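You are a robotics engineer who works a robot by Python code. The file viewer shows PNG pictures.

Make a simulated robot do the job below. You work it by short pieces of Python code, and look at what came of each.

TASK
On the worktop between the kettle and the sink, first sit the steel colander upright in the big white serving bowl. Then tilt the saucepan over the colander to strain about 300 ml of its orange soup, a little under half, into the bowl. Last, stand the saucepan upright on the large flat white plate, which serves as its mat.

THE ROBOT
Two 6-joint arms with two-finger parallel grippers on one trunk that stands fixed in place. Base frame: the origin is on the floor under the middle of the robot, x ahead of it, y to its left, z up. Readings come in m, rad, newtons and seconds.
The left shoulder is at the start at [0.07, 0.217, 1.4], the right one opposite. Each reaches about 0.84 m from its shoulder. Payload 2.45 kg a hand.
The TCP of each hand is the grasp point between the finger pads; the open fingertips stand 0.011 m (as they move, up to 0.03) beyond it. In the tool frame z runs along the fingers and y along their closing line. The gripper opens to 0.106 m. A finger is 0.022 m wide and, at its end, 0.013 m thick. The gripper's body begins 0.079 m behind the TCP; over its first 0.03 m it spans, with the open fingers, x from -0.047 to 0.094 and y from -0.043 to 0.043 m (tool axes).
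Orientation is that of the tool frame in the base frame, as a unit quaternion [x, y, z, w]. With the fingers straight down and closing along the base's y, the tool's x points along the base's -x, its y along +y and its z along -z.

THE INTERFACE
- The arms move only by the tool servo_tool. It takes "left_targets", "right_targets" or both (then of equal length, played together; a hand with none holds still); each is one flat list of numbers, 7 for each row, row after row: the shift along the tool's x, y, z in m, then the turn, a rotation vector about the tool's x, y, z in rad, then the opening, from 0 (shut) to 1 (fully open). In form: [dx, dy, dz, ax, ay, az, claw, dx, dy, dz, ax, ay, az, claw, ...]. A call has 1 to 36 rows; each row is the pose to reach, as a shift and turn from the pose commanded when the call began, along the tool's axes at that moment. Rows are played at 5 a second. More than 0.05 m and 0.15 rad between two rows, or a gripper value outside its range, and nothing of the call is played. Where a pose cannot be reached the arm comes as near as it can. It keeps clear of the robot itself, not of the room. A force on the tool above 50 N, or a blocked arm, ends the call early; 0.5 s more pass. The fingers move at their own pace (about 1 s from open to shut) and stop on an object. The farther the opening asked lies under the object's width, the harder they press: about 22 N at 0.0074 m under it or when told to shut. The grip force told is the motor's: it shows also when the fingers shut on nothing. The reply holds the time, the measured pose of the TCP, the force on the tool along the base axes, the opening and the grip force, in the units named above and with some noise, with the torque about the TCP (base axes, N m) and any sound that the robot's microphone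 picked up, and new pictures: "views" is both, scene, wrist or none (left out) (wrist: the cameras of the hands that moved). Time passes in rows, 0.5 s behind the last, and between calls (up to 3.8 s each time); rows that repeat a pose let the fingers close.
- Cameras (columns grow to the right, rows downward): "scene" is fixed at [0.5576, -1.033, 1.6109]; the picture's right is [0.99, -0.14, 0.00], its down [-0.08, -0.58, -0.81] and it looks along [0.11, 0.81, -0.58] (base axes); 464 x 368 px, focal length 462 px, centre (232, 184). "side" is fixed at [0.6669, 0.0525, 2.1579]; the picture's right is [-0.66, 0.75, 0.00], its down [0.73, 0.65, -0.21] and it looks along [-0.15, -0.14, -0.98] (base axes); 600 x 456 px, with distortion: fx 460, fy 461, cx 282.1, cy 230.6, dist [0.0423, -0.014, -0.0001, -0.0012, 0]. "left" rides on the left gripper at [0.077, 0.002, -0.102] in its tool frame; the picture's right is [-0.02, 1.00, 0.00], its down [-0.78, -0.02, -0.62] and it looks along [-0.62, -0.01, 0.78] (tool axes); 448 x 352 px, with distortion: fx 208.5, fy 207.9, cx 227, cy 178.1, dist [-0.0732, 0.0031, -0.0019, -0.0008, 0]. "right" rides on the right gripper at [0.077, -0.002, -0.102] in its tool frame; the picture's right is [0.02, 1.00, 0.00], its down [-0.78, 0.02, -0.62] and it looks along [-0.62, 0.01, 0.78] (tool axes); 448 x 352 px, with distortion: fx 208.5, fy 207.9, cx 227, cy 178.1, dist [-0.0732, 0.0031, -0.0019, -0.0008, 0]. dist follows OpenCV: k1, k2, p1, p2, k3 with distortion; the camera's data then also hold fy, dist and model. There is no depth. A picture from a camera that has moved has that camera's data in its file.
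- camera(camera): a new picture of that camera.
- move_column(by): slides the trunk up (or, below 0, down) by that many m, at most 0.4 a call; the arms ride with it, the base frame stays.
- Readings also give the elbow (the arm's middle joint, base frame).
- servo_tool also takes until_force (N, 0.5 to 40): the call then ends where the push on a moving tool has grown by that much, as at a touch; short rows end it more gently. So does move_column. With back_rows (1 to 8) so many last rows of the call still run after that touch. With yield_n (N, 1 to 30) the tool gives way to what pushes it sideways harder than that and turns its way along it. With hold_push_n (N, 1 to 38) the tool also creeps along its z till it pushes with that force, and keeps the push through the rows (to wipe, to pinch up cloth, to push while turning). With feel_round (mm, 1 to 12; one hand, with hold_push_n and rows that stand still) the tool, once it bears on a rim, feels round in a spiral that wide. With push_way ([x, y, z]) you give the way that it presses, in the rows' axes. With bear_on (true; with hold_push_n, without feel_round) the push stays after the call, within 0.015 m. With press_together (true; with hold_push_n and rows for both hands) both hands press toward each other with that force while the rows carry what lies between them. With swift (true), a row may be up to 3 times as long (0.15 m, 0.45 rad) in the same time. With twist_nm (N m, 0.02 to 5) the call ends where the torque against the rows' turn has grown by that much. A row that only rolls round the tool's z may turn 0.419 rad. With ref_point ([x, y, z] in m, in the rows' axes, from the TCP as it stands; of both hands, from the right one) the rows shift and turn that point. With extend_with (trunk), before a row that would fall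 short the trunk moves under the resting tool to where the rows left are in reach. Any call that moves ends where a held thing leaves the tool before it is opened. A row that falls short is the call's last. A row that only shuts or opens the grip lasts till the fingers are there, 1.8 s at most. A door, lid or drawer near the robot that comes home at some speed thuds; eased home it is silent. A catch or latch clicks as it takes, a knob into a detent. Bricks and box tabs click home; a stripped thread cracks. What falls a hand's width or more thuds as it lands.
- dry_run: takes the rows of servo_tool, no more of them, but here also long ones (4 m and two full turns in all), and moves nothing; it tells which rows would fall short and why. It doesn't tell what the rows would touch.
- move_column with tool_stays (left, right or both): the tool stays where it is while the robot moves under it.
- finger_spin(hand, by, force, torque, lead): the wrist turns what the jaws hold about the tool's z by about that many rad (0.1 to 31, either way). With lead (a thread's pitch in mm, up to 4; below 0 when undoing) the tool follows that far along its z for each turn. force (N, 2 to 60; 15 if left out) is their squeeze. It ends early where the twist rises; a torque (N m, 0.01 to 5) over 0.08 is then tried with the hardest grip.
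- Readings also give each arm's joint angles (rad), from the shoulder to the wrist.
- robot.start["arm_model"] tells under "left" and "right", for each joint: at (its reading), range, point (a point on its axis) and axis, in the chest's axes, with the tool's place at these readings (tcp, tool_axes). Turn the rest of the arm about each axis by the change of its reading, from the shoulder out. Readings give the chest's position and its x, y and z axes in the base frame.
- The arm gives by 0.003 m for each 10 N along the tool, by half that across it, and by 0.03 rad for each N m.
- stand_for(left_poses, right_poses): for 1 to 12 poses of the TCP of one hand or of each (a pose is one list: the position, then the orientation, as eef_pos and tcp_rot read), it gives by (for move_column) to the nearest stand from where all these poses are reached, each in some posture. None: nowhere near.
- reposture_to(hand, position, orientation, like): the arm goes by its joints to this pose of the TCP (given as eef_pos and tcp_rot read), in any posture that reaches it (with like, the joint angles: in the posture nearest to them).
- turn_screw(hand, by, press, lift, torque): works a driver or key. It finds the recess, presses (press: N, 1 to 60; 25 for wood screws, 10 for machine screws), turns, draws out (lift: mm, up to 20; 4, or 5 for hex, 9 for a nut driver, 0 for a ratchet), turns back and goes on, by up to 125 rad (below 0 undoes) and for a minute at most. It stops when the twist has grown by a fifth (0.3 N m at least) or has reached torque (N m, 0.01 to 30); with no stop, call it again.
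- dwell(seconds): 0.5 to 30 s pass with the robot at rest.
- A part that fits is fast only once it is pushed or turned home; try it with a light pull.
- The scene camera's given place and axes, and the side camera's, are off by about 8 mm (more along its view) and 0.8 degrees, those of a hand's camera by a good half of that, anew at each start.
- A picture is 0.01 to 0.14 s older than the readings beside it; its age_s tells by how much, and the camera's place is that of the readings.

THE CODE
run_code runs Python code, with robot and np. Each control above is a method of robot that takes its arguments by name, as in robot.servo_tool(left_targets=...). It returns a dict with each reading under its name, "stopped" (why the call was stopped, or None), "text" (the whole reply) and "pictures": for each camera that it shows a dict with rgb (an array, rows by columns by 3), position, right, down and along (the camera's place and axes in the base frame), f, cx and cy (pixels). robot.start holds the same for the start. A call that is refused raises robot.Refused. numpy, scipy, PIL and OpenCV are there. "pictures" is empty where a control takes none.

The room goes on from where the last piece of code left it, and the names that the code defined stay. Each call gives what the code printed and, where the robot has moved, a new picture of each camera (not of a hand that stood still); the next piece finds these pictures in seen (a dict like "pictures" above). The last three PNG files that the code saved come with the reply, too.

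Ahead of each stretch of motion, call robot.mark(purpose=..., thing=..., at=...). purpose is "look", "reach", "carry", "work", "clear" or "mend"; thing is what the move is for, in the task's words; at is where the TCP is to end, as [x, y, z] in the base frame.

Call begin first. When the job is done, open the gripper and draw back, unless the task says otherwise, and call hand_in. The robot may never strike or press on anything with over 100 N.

Request:
begin()

```text
The code runs in /workdir/runs/start0.
t: 0.0
left_eef_pos: [0.6404, 0.2147, 1.0757]
left_tcp_rot: [0.001, 1.0, 0.001, -0.001]
left_ft_force: [-0.6, -0.9, -0.5]
left_torque: [0.03, 0.02, 0.01]
left_width: 0.106
left_grip_force: 0.0
left_joint angles: [0.883, 0.0, 0.0, 0.967, 0.0, -1.848, -0.002]
left_elbow: [0.3164, 0.2162, 1.2339]
right_eef_pos: [0.4437, -0.6724, 1.1929]
right_tcp_rot: [-0.001, 1.0, 0.001, 0.0]
right_ft_force: [0.4, 0.5, 0.1]
right_torque: [-0.02, 0.0, 0.0]
right_width: 0.1061
right_grip_force: 0.0
right_joint angles: [-0.745, 2.091, 0.0, 0.894, 2.412, -1.264, -0.607]
right_elbow: [0.1915, -0.4708, 1.4902]
trunk travel left (down, up): [-0.873, 0.067]
chest position: [0.0066, -0.003, 1.4001]
chest axes: [[1.0, 0.0, -0.0034], [0.0, 1.0, 0.0016], [0.0034, -0.0016, 1.0]]
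at 0 s; pictures: scene, right, left, side
```

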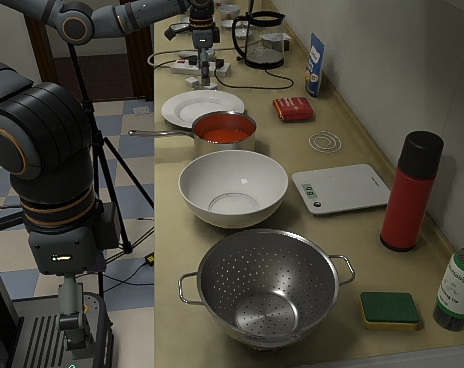

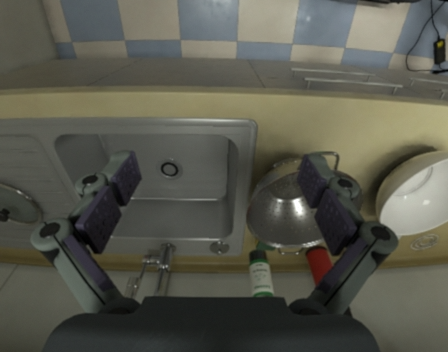

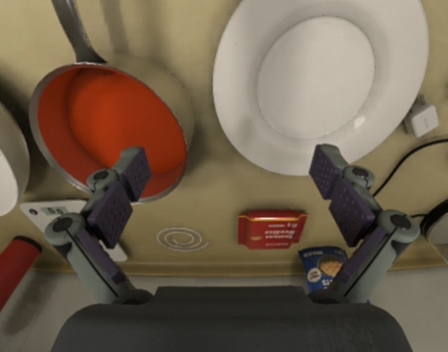

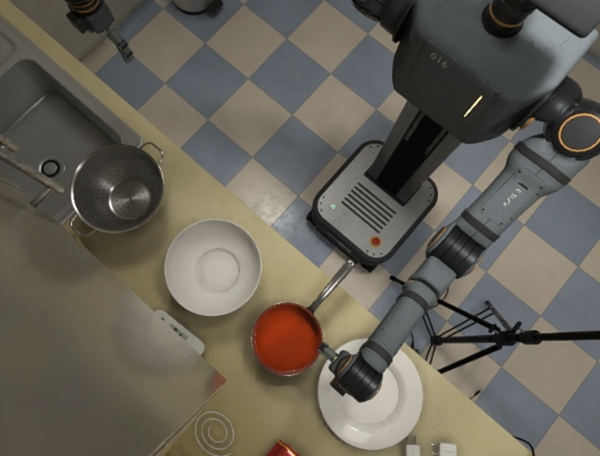

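```python
from PIL import Image
import cv2, json
S=robot.start
print(S.keys())
for k,v in S['pictures'].items():
    print(k,{a:(b if a!='rgb' else b.shape) for a,b in v.items()})
print(S['arm_model'])
print(S['text'])
def up(img,name,s=3,box=None):
    if box: img=img[box[1]:box[3],box[0]:box[2]]
    Image.fromarray(cv2.resize(img,None,fx=s,fy=s,interpolation=cv2.INTER_CUBIC)).save(name)
up(S['pictures']['scene']['rgb'],'scene.png',3)
up(S['pictures']['side']['rgb'],'side.png',2.5)
```

```text
dict_keys(['stopped', 'text', 't', 'left_eef_pos', 'left_tcp_rot', 'left_ft_force', 'left_torque', 'left_width', 'left_grip_force', 'left_joint angles', 'left_elbow', 'right_eef_pos', 'right_tcp_rot', 'right_ft_force', 'right_torque', 'right_width', 'right_grip_force', 'right_joint angles', 'right_elbow', 'trunk travel left (down, up)', 'chest position', 'chest axes', 'pictures', 'arm_model'])
scene {'position': array([ 0.5576, -1.033 ,  1.6109]), 'right': array([ 0.9906, -0.1366,  0.    ]), 'down': array([-0.0795, -0.5764, -0.8133]), 'along': array([ 0.1111,  0.8057, -0.5818]), 'f': 462.4, 'cx': 232.0, 'cy': 184.0, 'age_s': 0.02, 'rgb': (368, 464, 3)}
right {'position': array([ 0.3667, -0.6745,  1.2955]), 'right': array([-2.290e-02,  9.998e-01,  8.000e-04]), 'down': array([0.7837, 0.0174, 0.6209]), 'along': array([ 0.6207,  0.0149, -0.7838]), 'f': 208.5, 'cx': 227.0, 'cy': 178.1, 'fy': 207.9, 'dist': array([-0.0732,  0.0031, -0.0019, -0.0008,  0.    ]), 'model': 'radial', 'age_s': 0.019, 'rgb': (352, 448, 3)}
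left {'position': array([0.5634, 0.2174, 1.1781]), 'right': array([0.0225, 0.9997, 0.0015]), 'down': array([ 0.7843, -0.0186,  0.62  ]), 'along': array([ 0.6199, -0.0128, -0.7845]), 'f': 208.5, 'cx': 227.0, 'cy': 178.1, 'fy': 207.9, 'dist': array([-0.0732,  0.0031, -0.0019, -0.0008,  0.    ]), 'model': 'radial', 'age_s': 0.019, 'rgb': (352, 448, 3)}
side {'position': array([0.6669, 0.0525, 2.1579]), 'right': array([-0.6622,  0.7493,  0.    ]), 'down': array([ 0.7332,  0.6479, -0.2066]), 'along': array([-0.1548, -0.1368, -0.9784]), 'f': 460.0, 'cx': 282.1, 'cy': 230.6, 'fy': 461.0, 'dist': array([ 0.0423, -0.014 , -0.0001, -0.0012,  0.    ]), 'model': 'radial', 'age_s': 0.02, 'rgb': (456, 600, 3)}
{'left': {'at': [0.88366, 0.00087, 0.0, 0.96691, 0.00035, -1.84813, -0.00192], 'range': [[-1.15192, 2.96706], [-0.40143, 2.56563], [0.0, 0.0], [0.03491, 2.51327], [-2.86234, 2.86234], [-2.00713, 0.95993], [-3.00197, 3.00197]], 'point': [[0.0652, 0.1499, 0.0004], [0.0652, 0.2189, 0.0003], [0.1344, 0.2189, -0.0561], [0.3146, 0.2189, -0.1647], [0.4219, 0.219, -0.1643], [0.6324, 0.2192, -0.103], [0.6327, 0.2191, -0.158]], 'axis': [[0.0, -1.0, 0.0016], [0.6316, 0.0012, 0.7753], [0.0, 0.0, 0.0], [0.0007, -1.0, 0.001], [-0.9602, -0.0009, -0.2794], [0.0006, -1.0, 0.0013], [-0.0059, 0.0013, 1.0]], 'slides': [False, False, False, False, False, False, False], 'tcp': [0.6337, 0.2189, -0.32], 'tool_axes': [[-1.0, 0.0013, -0.0059], [0.0013, 1.0, -0.0013], [0.0059, -0.0013, -1.0]]}, 'right': {'at': [-0.7456, 2.09143, 0.0, 0.89308, 2.41187, -1.26414, -0.60737], 'range': [[-1.15192, 2.96706], [-0.40143, 2.56563], [0.0, 0.0], [0.03491, 2.51327], [-2.86234, 2.86234], [-2.00713, 0.95993], [-3.00197, 3.00197]], 'point': [[0.0652, -0.1454, 0.0009], [0.0652, -0.2145, 0.001], [0.0952, -0.2919, 0.0339],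 [0.1871, -0.4725, 0.0905], [0.2621, -0.5486, 0.081], [0.4342, -0.6679, 0.0162], [0.4346, -0.668, -0.0388]], 'axis': [[0.0, -1.0, 0.0016], [-0.737, 0.0011, 0.6759], [0.0, 0.0, 0.0], [0.5863, 0.4985, 0.6385], [0.785, -0.5444, -0.2959], [-0.5704, -0.8213, -0.0022], [0.0065, -0.0017, -1.0]], 'slides': [False, False, False, False, False, False, False], 'tcp': [0.4356, -0.6683, -0.2008], 'tool_axes': [[-1.0, -0.0004, -0.0065], [-0.0003, 1.0, -0.0017], [0.0065, -0.0017, -1.0]]}}
t: 0.0
left_eef_pos: [0.6404, 0.2147, 1.0757]
left_tcp_rot: [0.001, 1.0, 0.001, -0.001]
left_ft_force: [-0.6, -0.9, -0.5]
left_torque: [0.03, 0.02, 0.01]
left_width: 0.106
left_grip_force: 0.0
left_joint angles: [0.883, 0.0, 0.0, 0.967, 0.0, -1.848, -0.002]
left_elbow: [0.3164, 0.2162, 1.2339]
right_eef_pos: [0.4437, -0.6724, 1.1929]
right_tcp_rot: [-0.001, 1.0, 0.001, 0.0]
right_ft_force: [0.4, 0.5, 0.1]
right_torque: [-0.02, 0.0, 0.0]
right_width: 0.1061
right_grip_force: 0.0
right_joint angles: [-0.745, 2.091, 0.0, 0.894, 2.412, -1.264, -0.607]
right_elbow: [0.1915, -0.4708, 1.4902]
trunk travel left (down, up): [-0.873, 0.067]
chest position: [0.0066, -0.003, 1.4001]
chest axes: [[1.0, 0.0, -0.0034], [0.0, 1.0, 0.0016], [0.0034, -0.0016, 1.0]]
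at 0 s; pictures: scene.png, side.png
```

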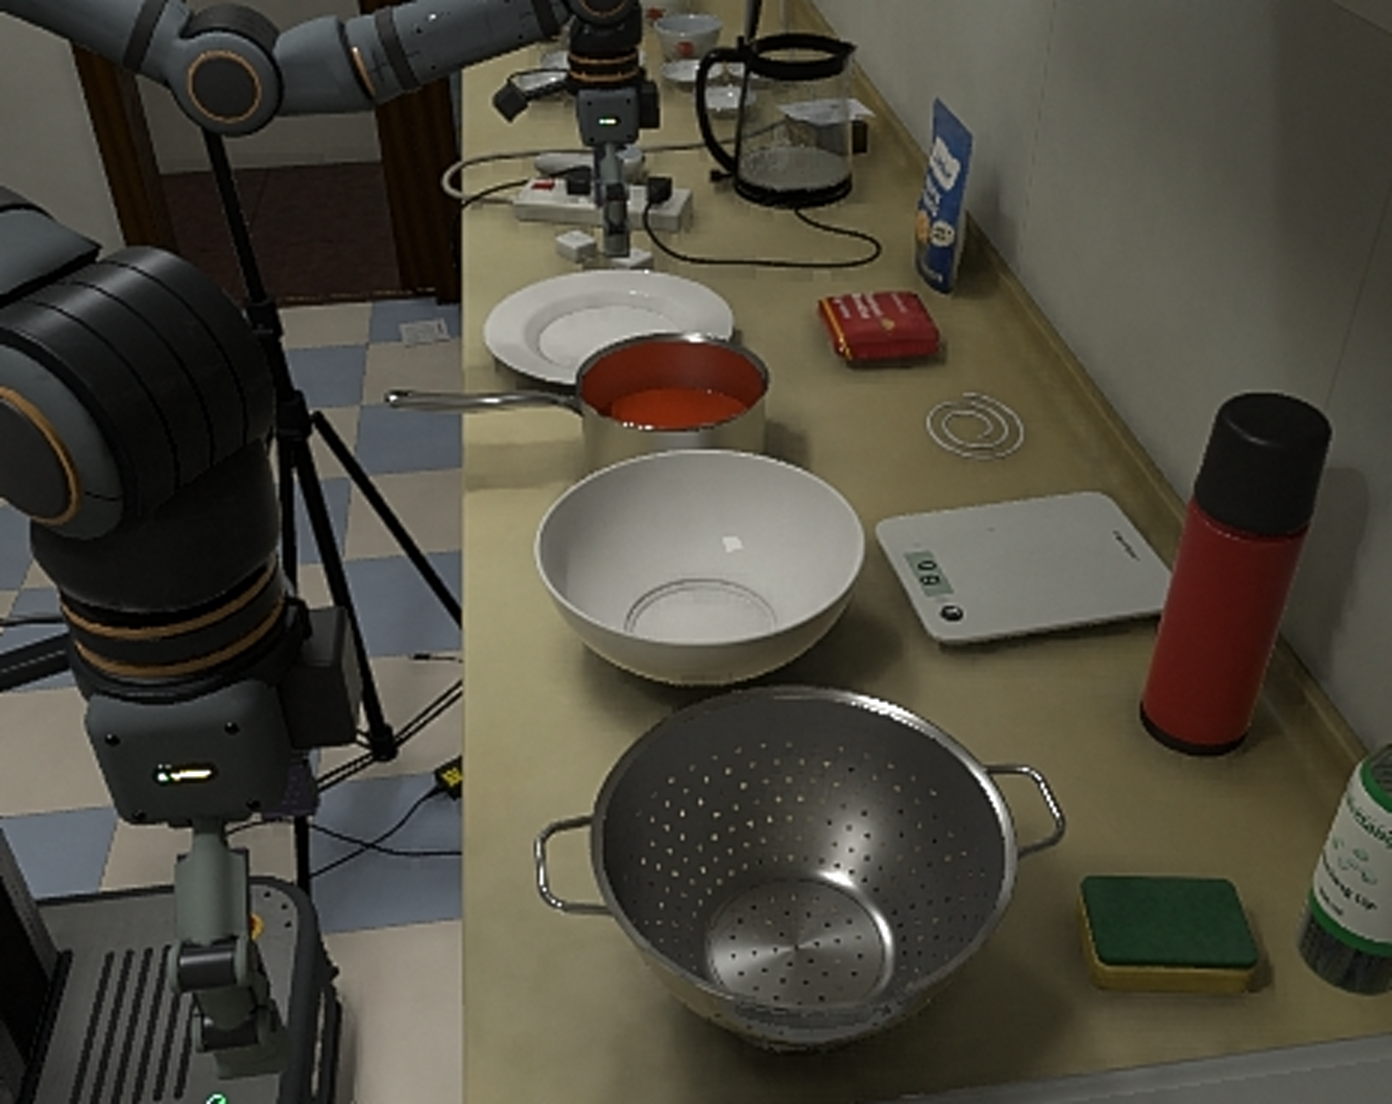

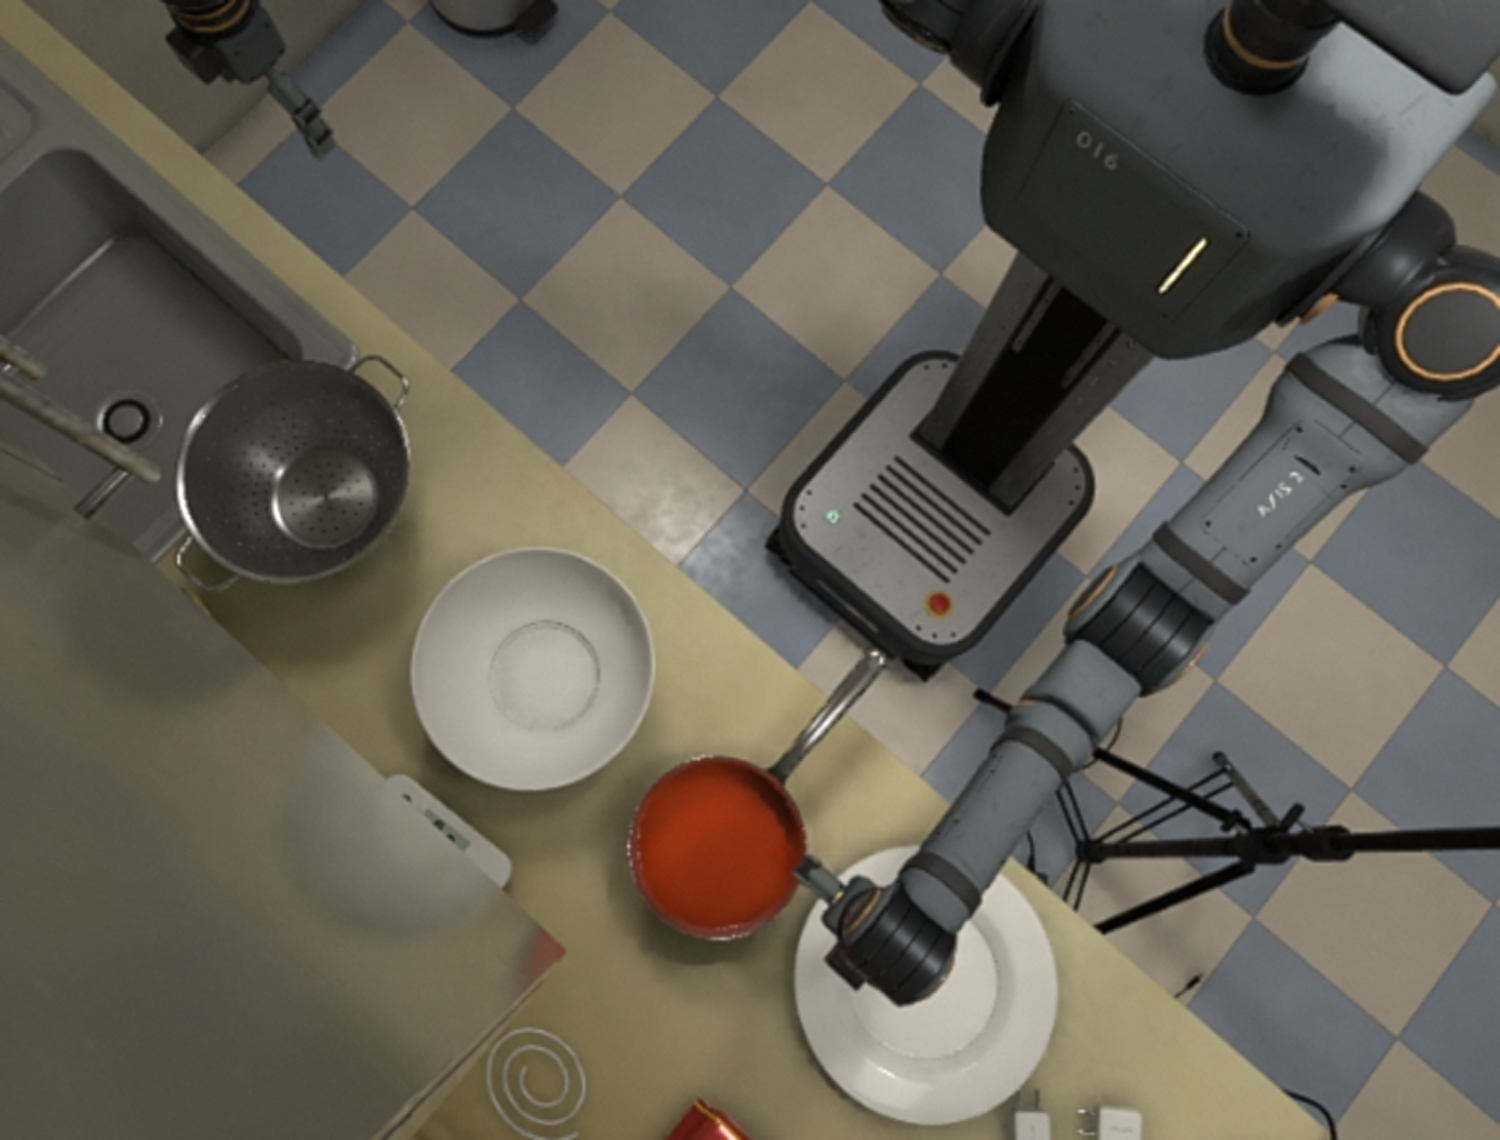

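```python
up(S['pictures']['left']['rgb'],'left.png',3)
up(S['pictures']['right']['rgb'],'right.png',3)
```

```text
at 0 s; pictures: left.png, right.png
```

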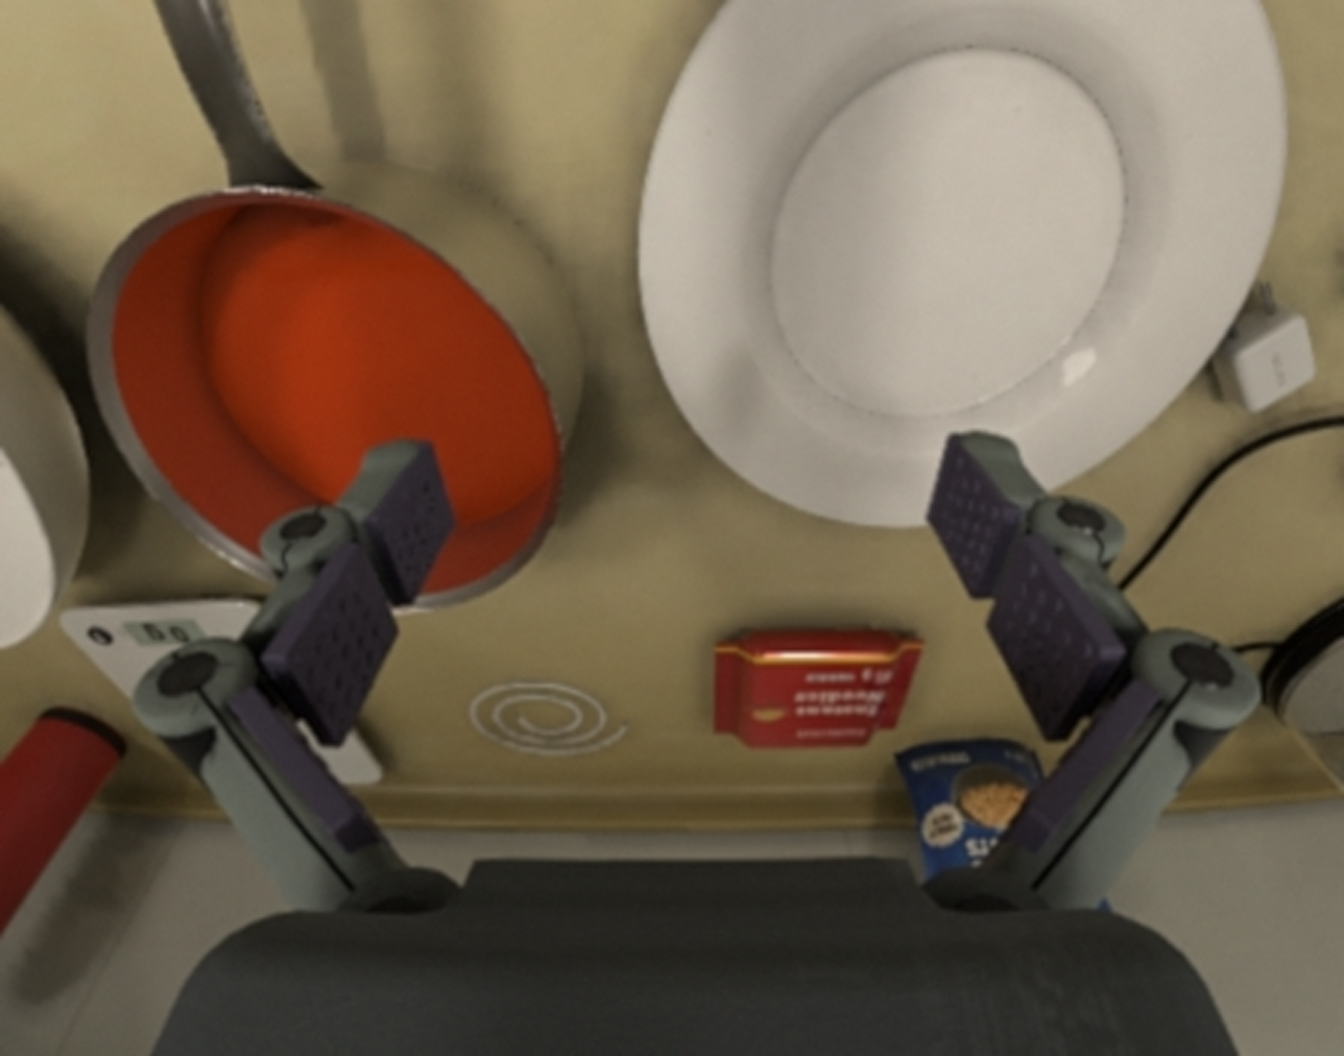

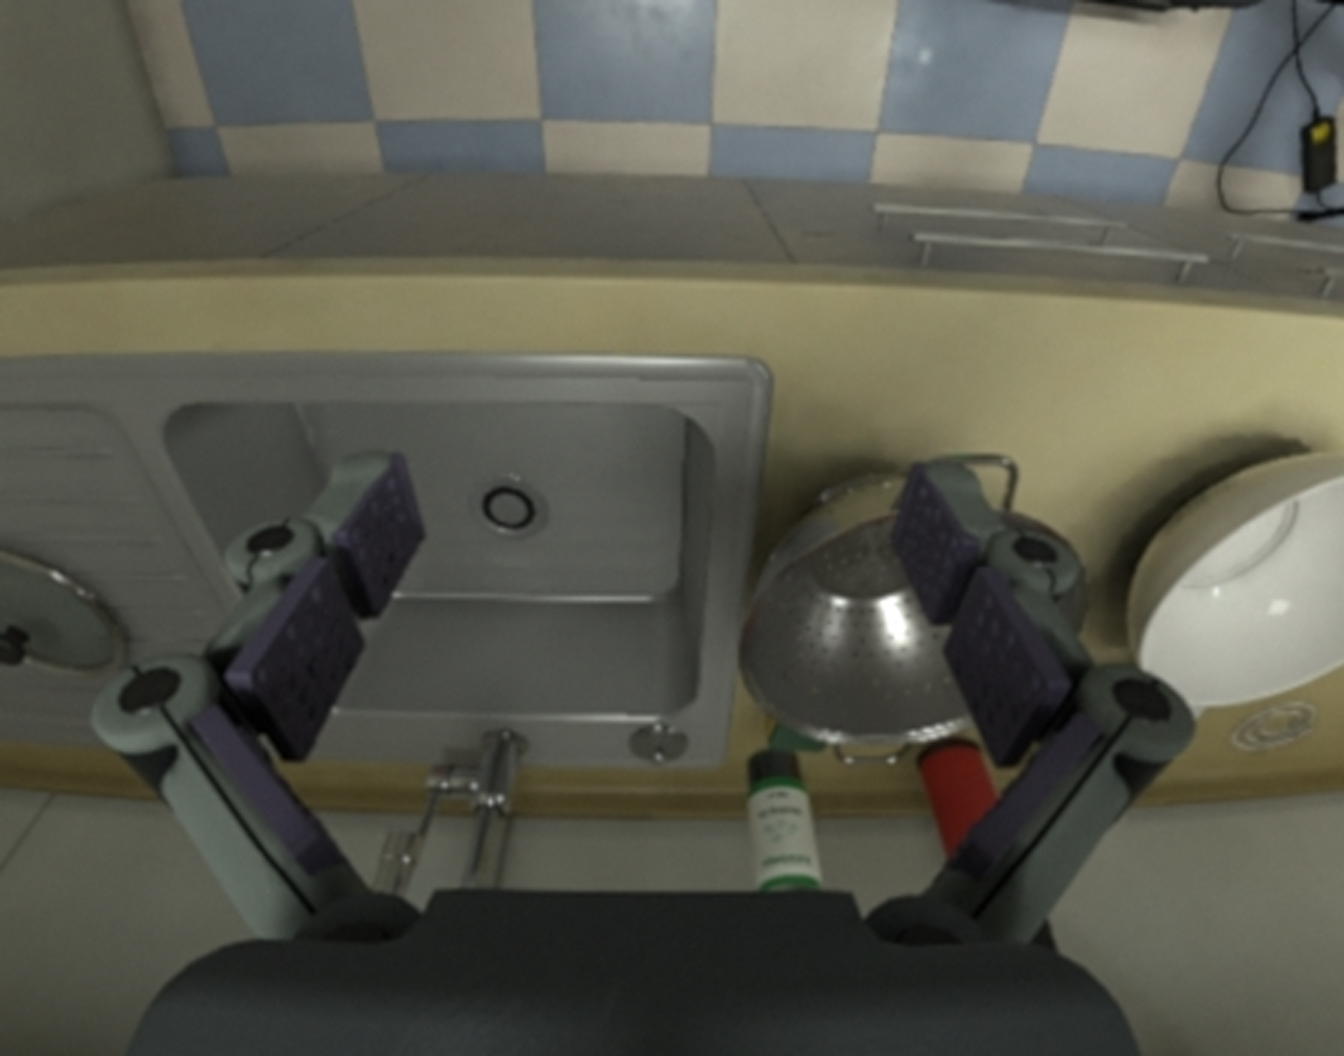

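```python
from scipy.spatial.transform import Rotation as Rot
from scipy.optimize import least_squares
def avgpic(name,n=6):
    ps=[robot.camera(camera=name)['pictures'][name] for i in range(n)]
    p=dict(ps[-1]); p['rgb']=np.mean([q['rgb'].astype(float) for q in ps],0).round().astype(np.uint8)
    return p
P0={k:avgpic(k) for k in ['scene','side','left','right']}
def Kd(c):
    K=np.array([[c['f'],0,c['cx']],[0,c.get('fy',c['f']),c['cy']],[0,0,1.]])
    return K,np.array(c.get('dist',np.zeros(5)),float)
def Rc(c):
    R=np.array([c['right'],c['down'],c['along']]); u,s,vt=np.linalg.svd(R); return u@vt
def proj(c,X):
    X=np.atleast_2d(np.array(X,float)); K,d=Kd(c)
    Y=(X-c['position'])@Rc(c).T
    x=Y[:,0]/Y[:,2];y=Y[:,1]/Y[:,2];r2=x*x+y*y
    k=1+d[0]*r2+d[1]*r2**2+d[4]*r2**3
    xd=x*k+2*d[2]*x*y+d[3]*(r2+2*x*x); yd=y*k+d[2]*(r2+2*y*y)+2*d[3]*x*y
    return np.c_[K[0,0]*xd+K[0,2],K[1,1]*yd+K[1,2]]
def ray(c,uv):
    K,d=Kd(c); uv=np.atleast_2d(np.array(uv,float))
    n=cv2.undistortPointsIter(uv.reshape(-1,1,2),K,d,None,None,(3,50,1e-9)).reshape(-1,2)
    v=np.c_[n,np.ones(len(n))]@Rc(c); return v/np.linalg.norm(v,axis=1)[:,None]
def onz(c,uv,z):
    v=ray(c,uv); t=(z-c['position'][2])/v[:,2]; return c['position']+v*t[:,None]
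def tri(obs):
    A=np.zeros((3,3));b=np.zeros(3)
    for c,uv in obs:
        v=ray(c,uv)[0];M=np.eye(3)-np.outer(v,v);A+=M;b+=M@c['position']
    X=np.linalg.solve(A,b)
    return X,[np.round(proj(c,X)[0]-uv,1) for c,uv in obs]
def crop(c,name,box,s,pts=None,grid=True,gamma=1.0):
    img=c['rgb'][box[1]:box[3],box[0]:box[2]]
    img=cv2.resize(img,None,fx=s,fy=s,interpolation=cv2.INTER_CUBIC)
    if gamma!=1: img=(255*(img/255.)**gamma).astype(np.uint8)
    img=np.ascontiguousarray(img)
    if pts is not None:
        for p in pts:
            if np.all(np.isfinite(p)) and np.abs(p).max()<5000:
                cv2.circle(img,(int(round((p[0]-box[0])*s)),int(round((p[1]-box[1])*s))),1,(0,255,255),-1)
    Image.fromarray(img).save(name)
np.set_printoptions(precision=4,suppress=True,linewidth=160)
sc,sd,L0,R0=P0['scene'],P0['side'],P0['left'],P0['right']
print('t',robot.camera(camera='scene').get('t'))
print('handle tip',tri([(sc,(388/3,399/3)),(sd,(880/2.5,652/2.5))]))
print('col bottom',tri([(sc,(800/3,945/3)),(sd,(326/2.5,497/2.5))]))
print('spiral',tri([(sc,(974/3,425/3)),(sd,(536/2.5,1080/2.5)),(L0,(540/3,715/3)),(R0,(1275/3,725/3))]))
print('scale button',tri([(sc,(951/3,612/3)),(L0,(99/3,634/3))]))
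print('col handle near',tri([(sc,(540/3,868/3)),(sd,(388/2.5,367/2.5))]))
crop(sc,'a.png',(115,80,305,240),7)
crop(sd,'b.png',(150,205,435,456),5)
crop(sc,'c.png',(165,215,365,360),7)
```

```text
t None
handle tip (array([0.4303, 0.075 , 1.0056]), [array([-1.6, -0.2]), array([-1.1,  1.2])])
col bottom (array([ 0.689 , -0.4961,  0.9218]), [array([-3.7,  0.1]), array([-2.1,  1.4])])
spiral (array([0.9816, 0.096 , 0.8938]), [array([-3.2,  8.3]), array([-1.4,  3.2]), array([-0.8,  5.1]), array([4.3, 1.6])])
scale button (array([ 0.8706, -0.1904,  0.9127]), [array([-4.5,  3.7]), array([1.5, 6.5])])
col handle near (array([ 0.5413, -0.5026,  1.0213]), [array([-1.3,  0. ]), array([-0.6,  0.6])])
at 0 s; pictures: a.png, b.png, c.png
```

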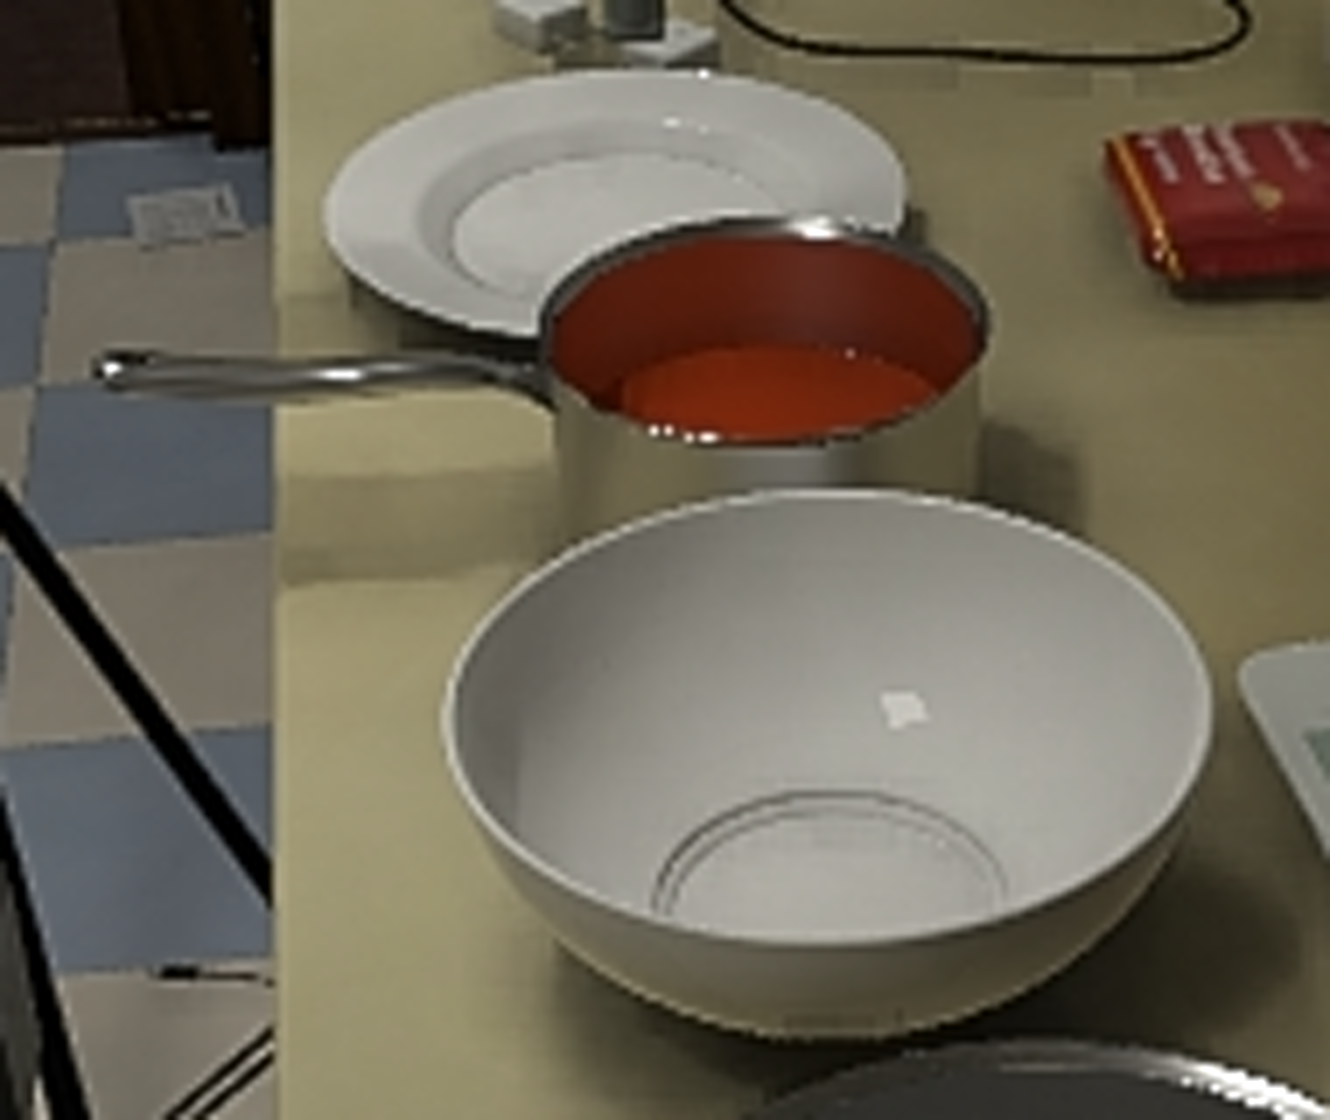

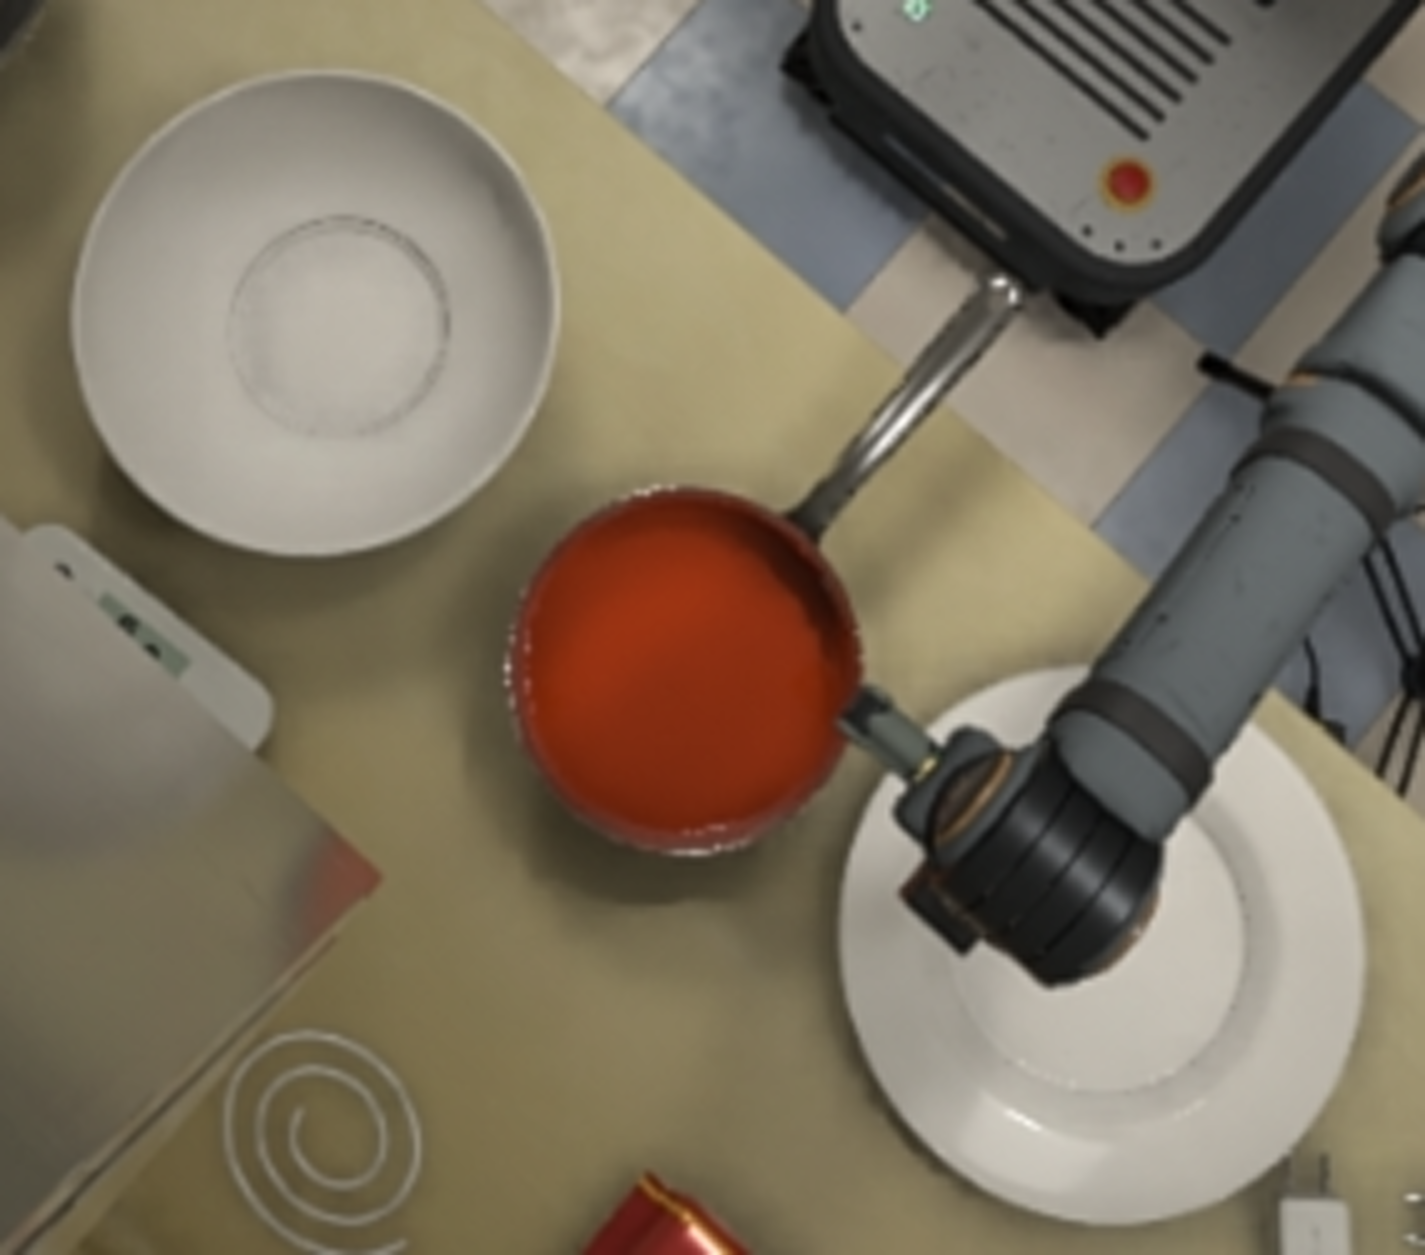

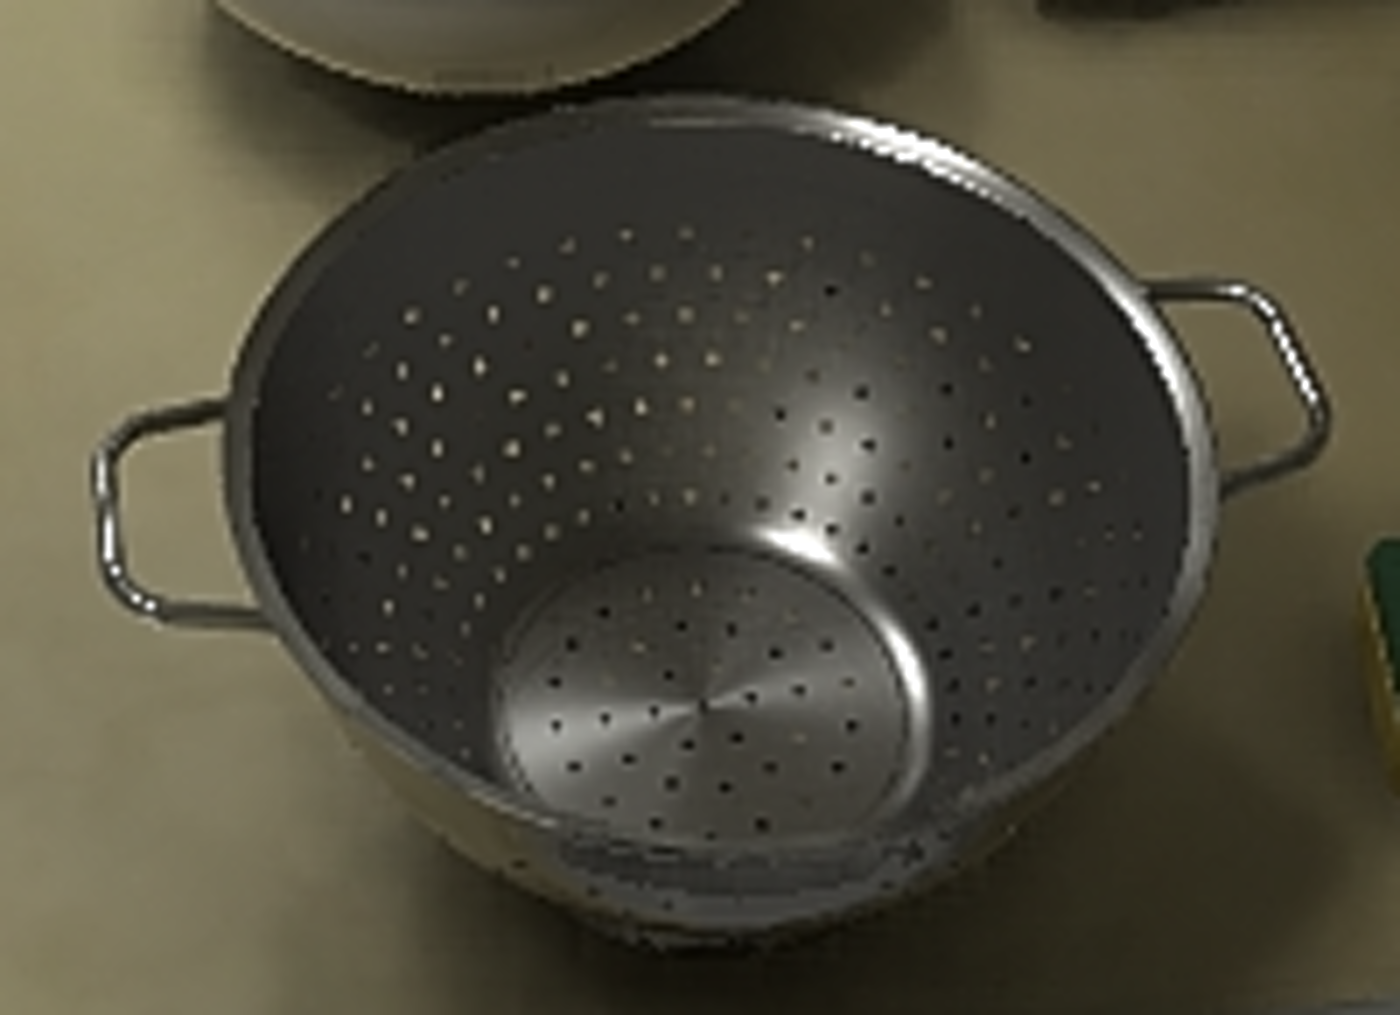

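```python
crop(sd,'a.png',(55,130,180,250),9,gamma=0.8)
crop(R0,'b.png',(238,135,448,275),6.5,gamma=0.8)
crop(L0,'c.png',(0,0,230,235),5.5,gamma=0.8)
```

```text
at 0 s; pictures: a.png, b.png, c.png
```

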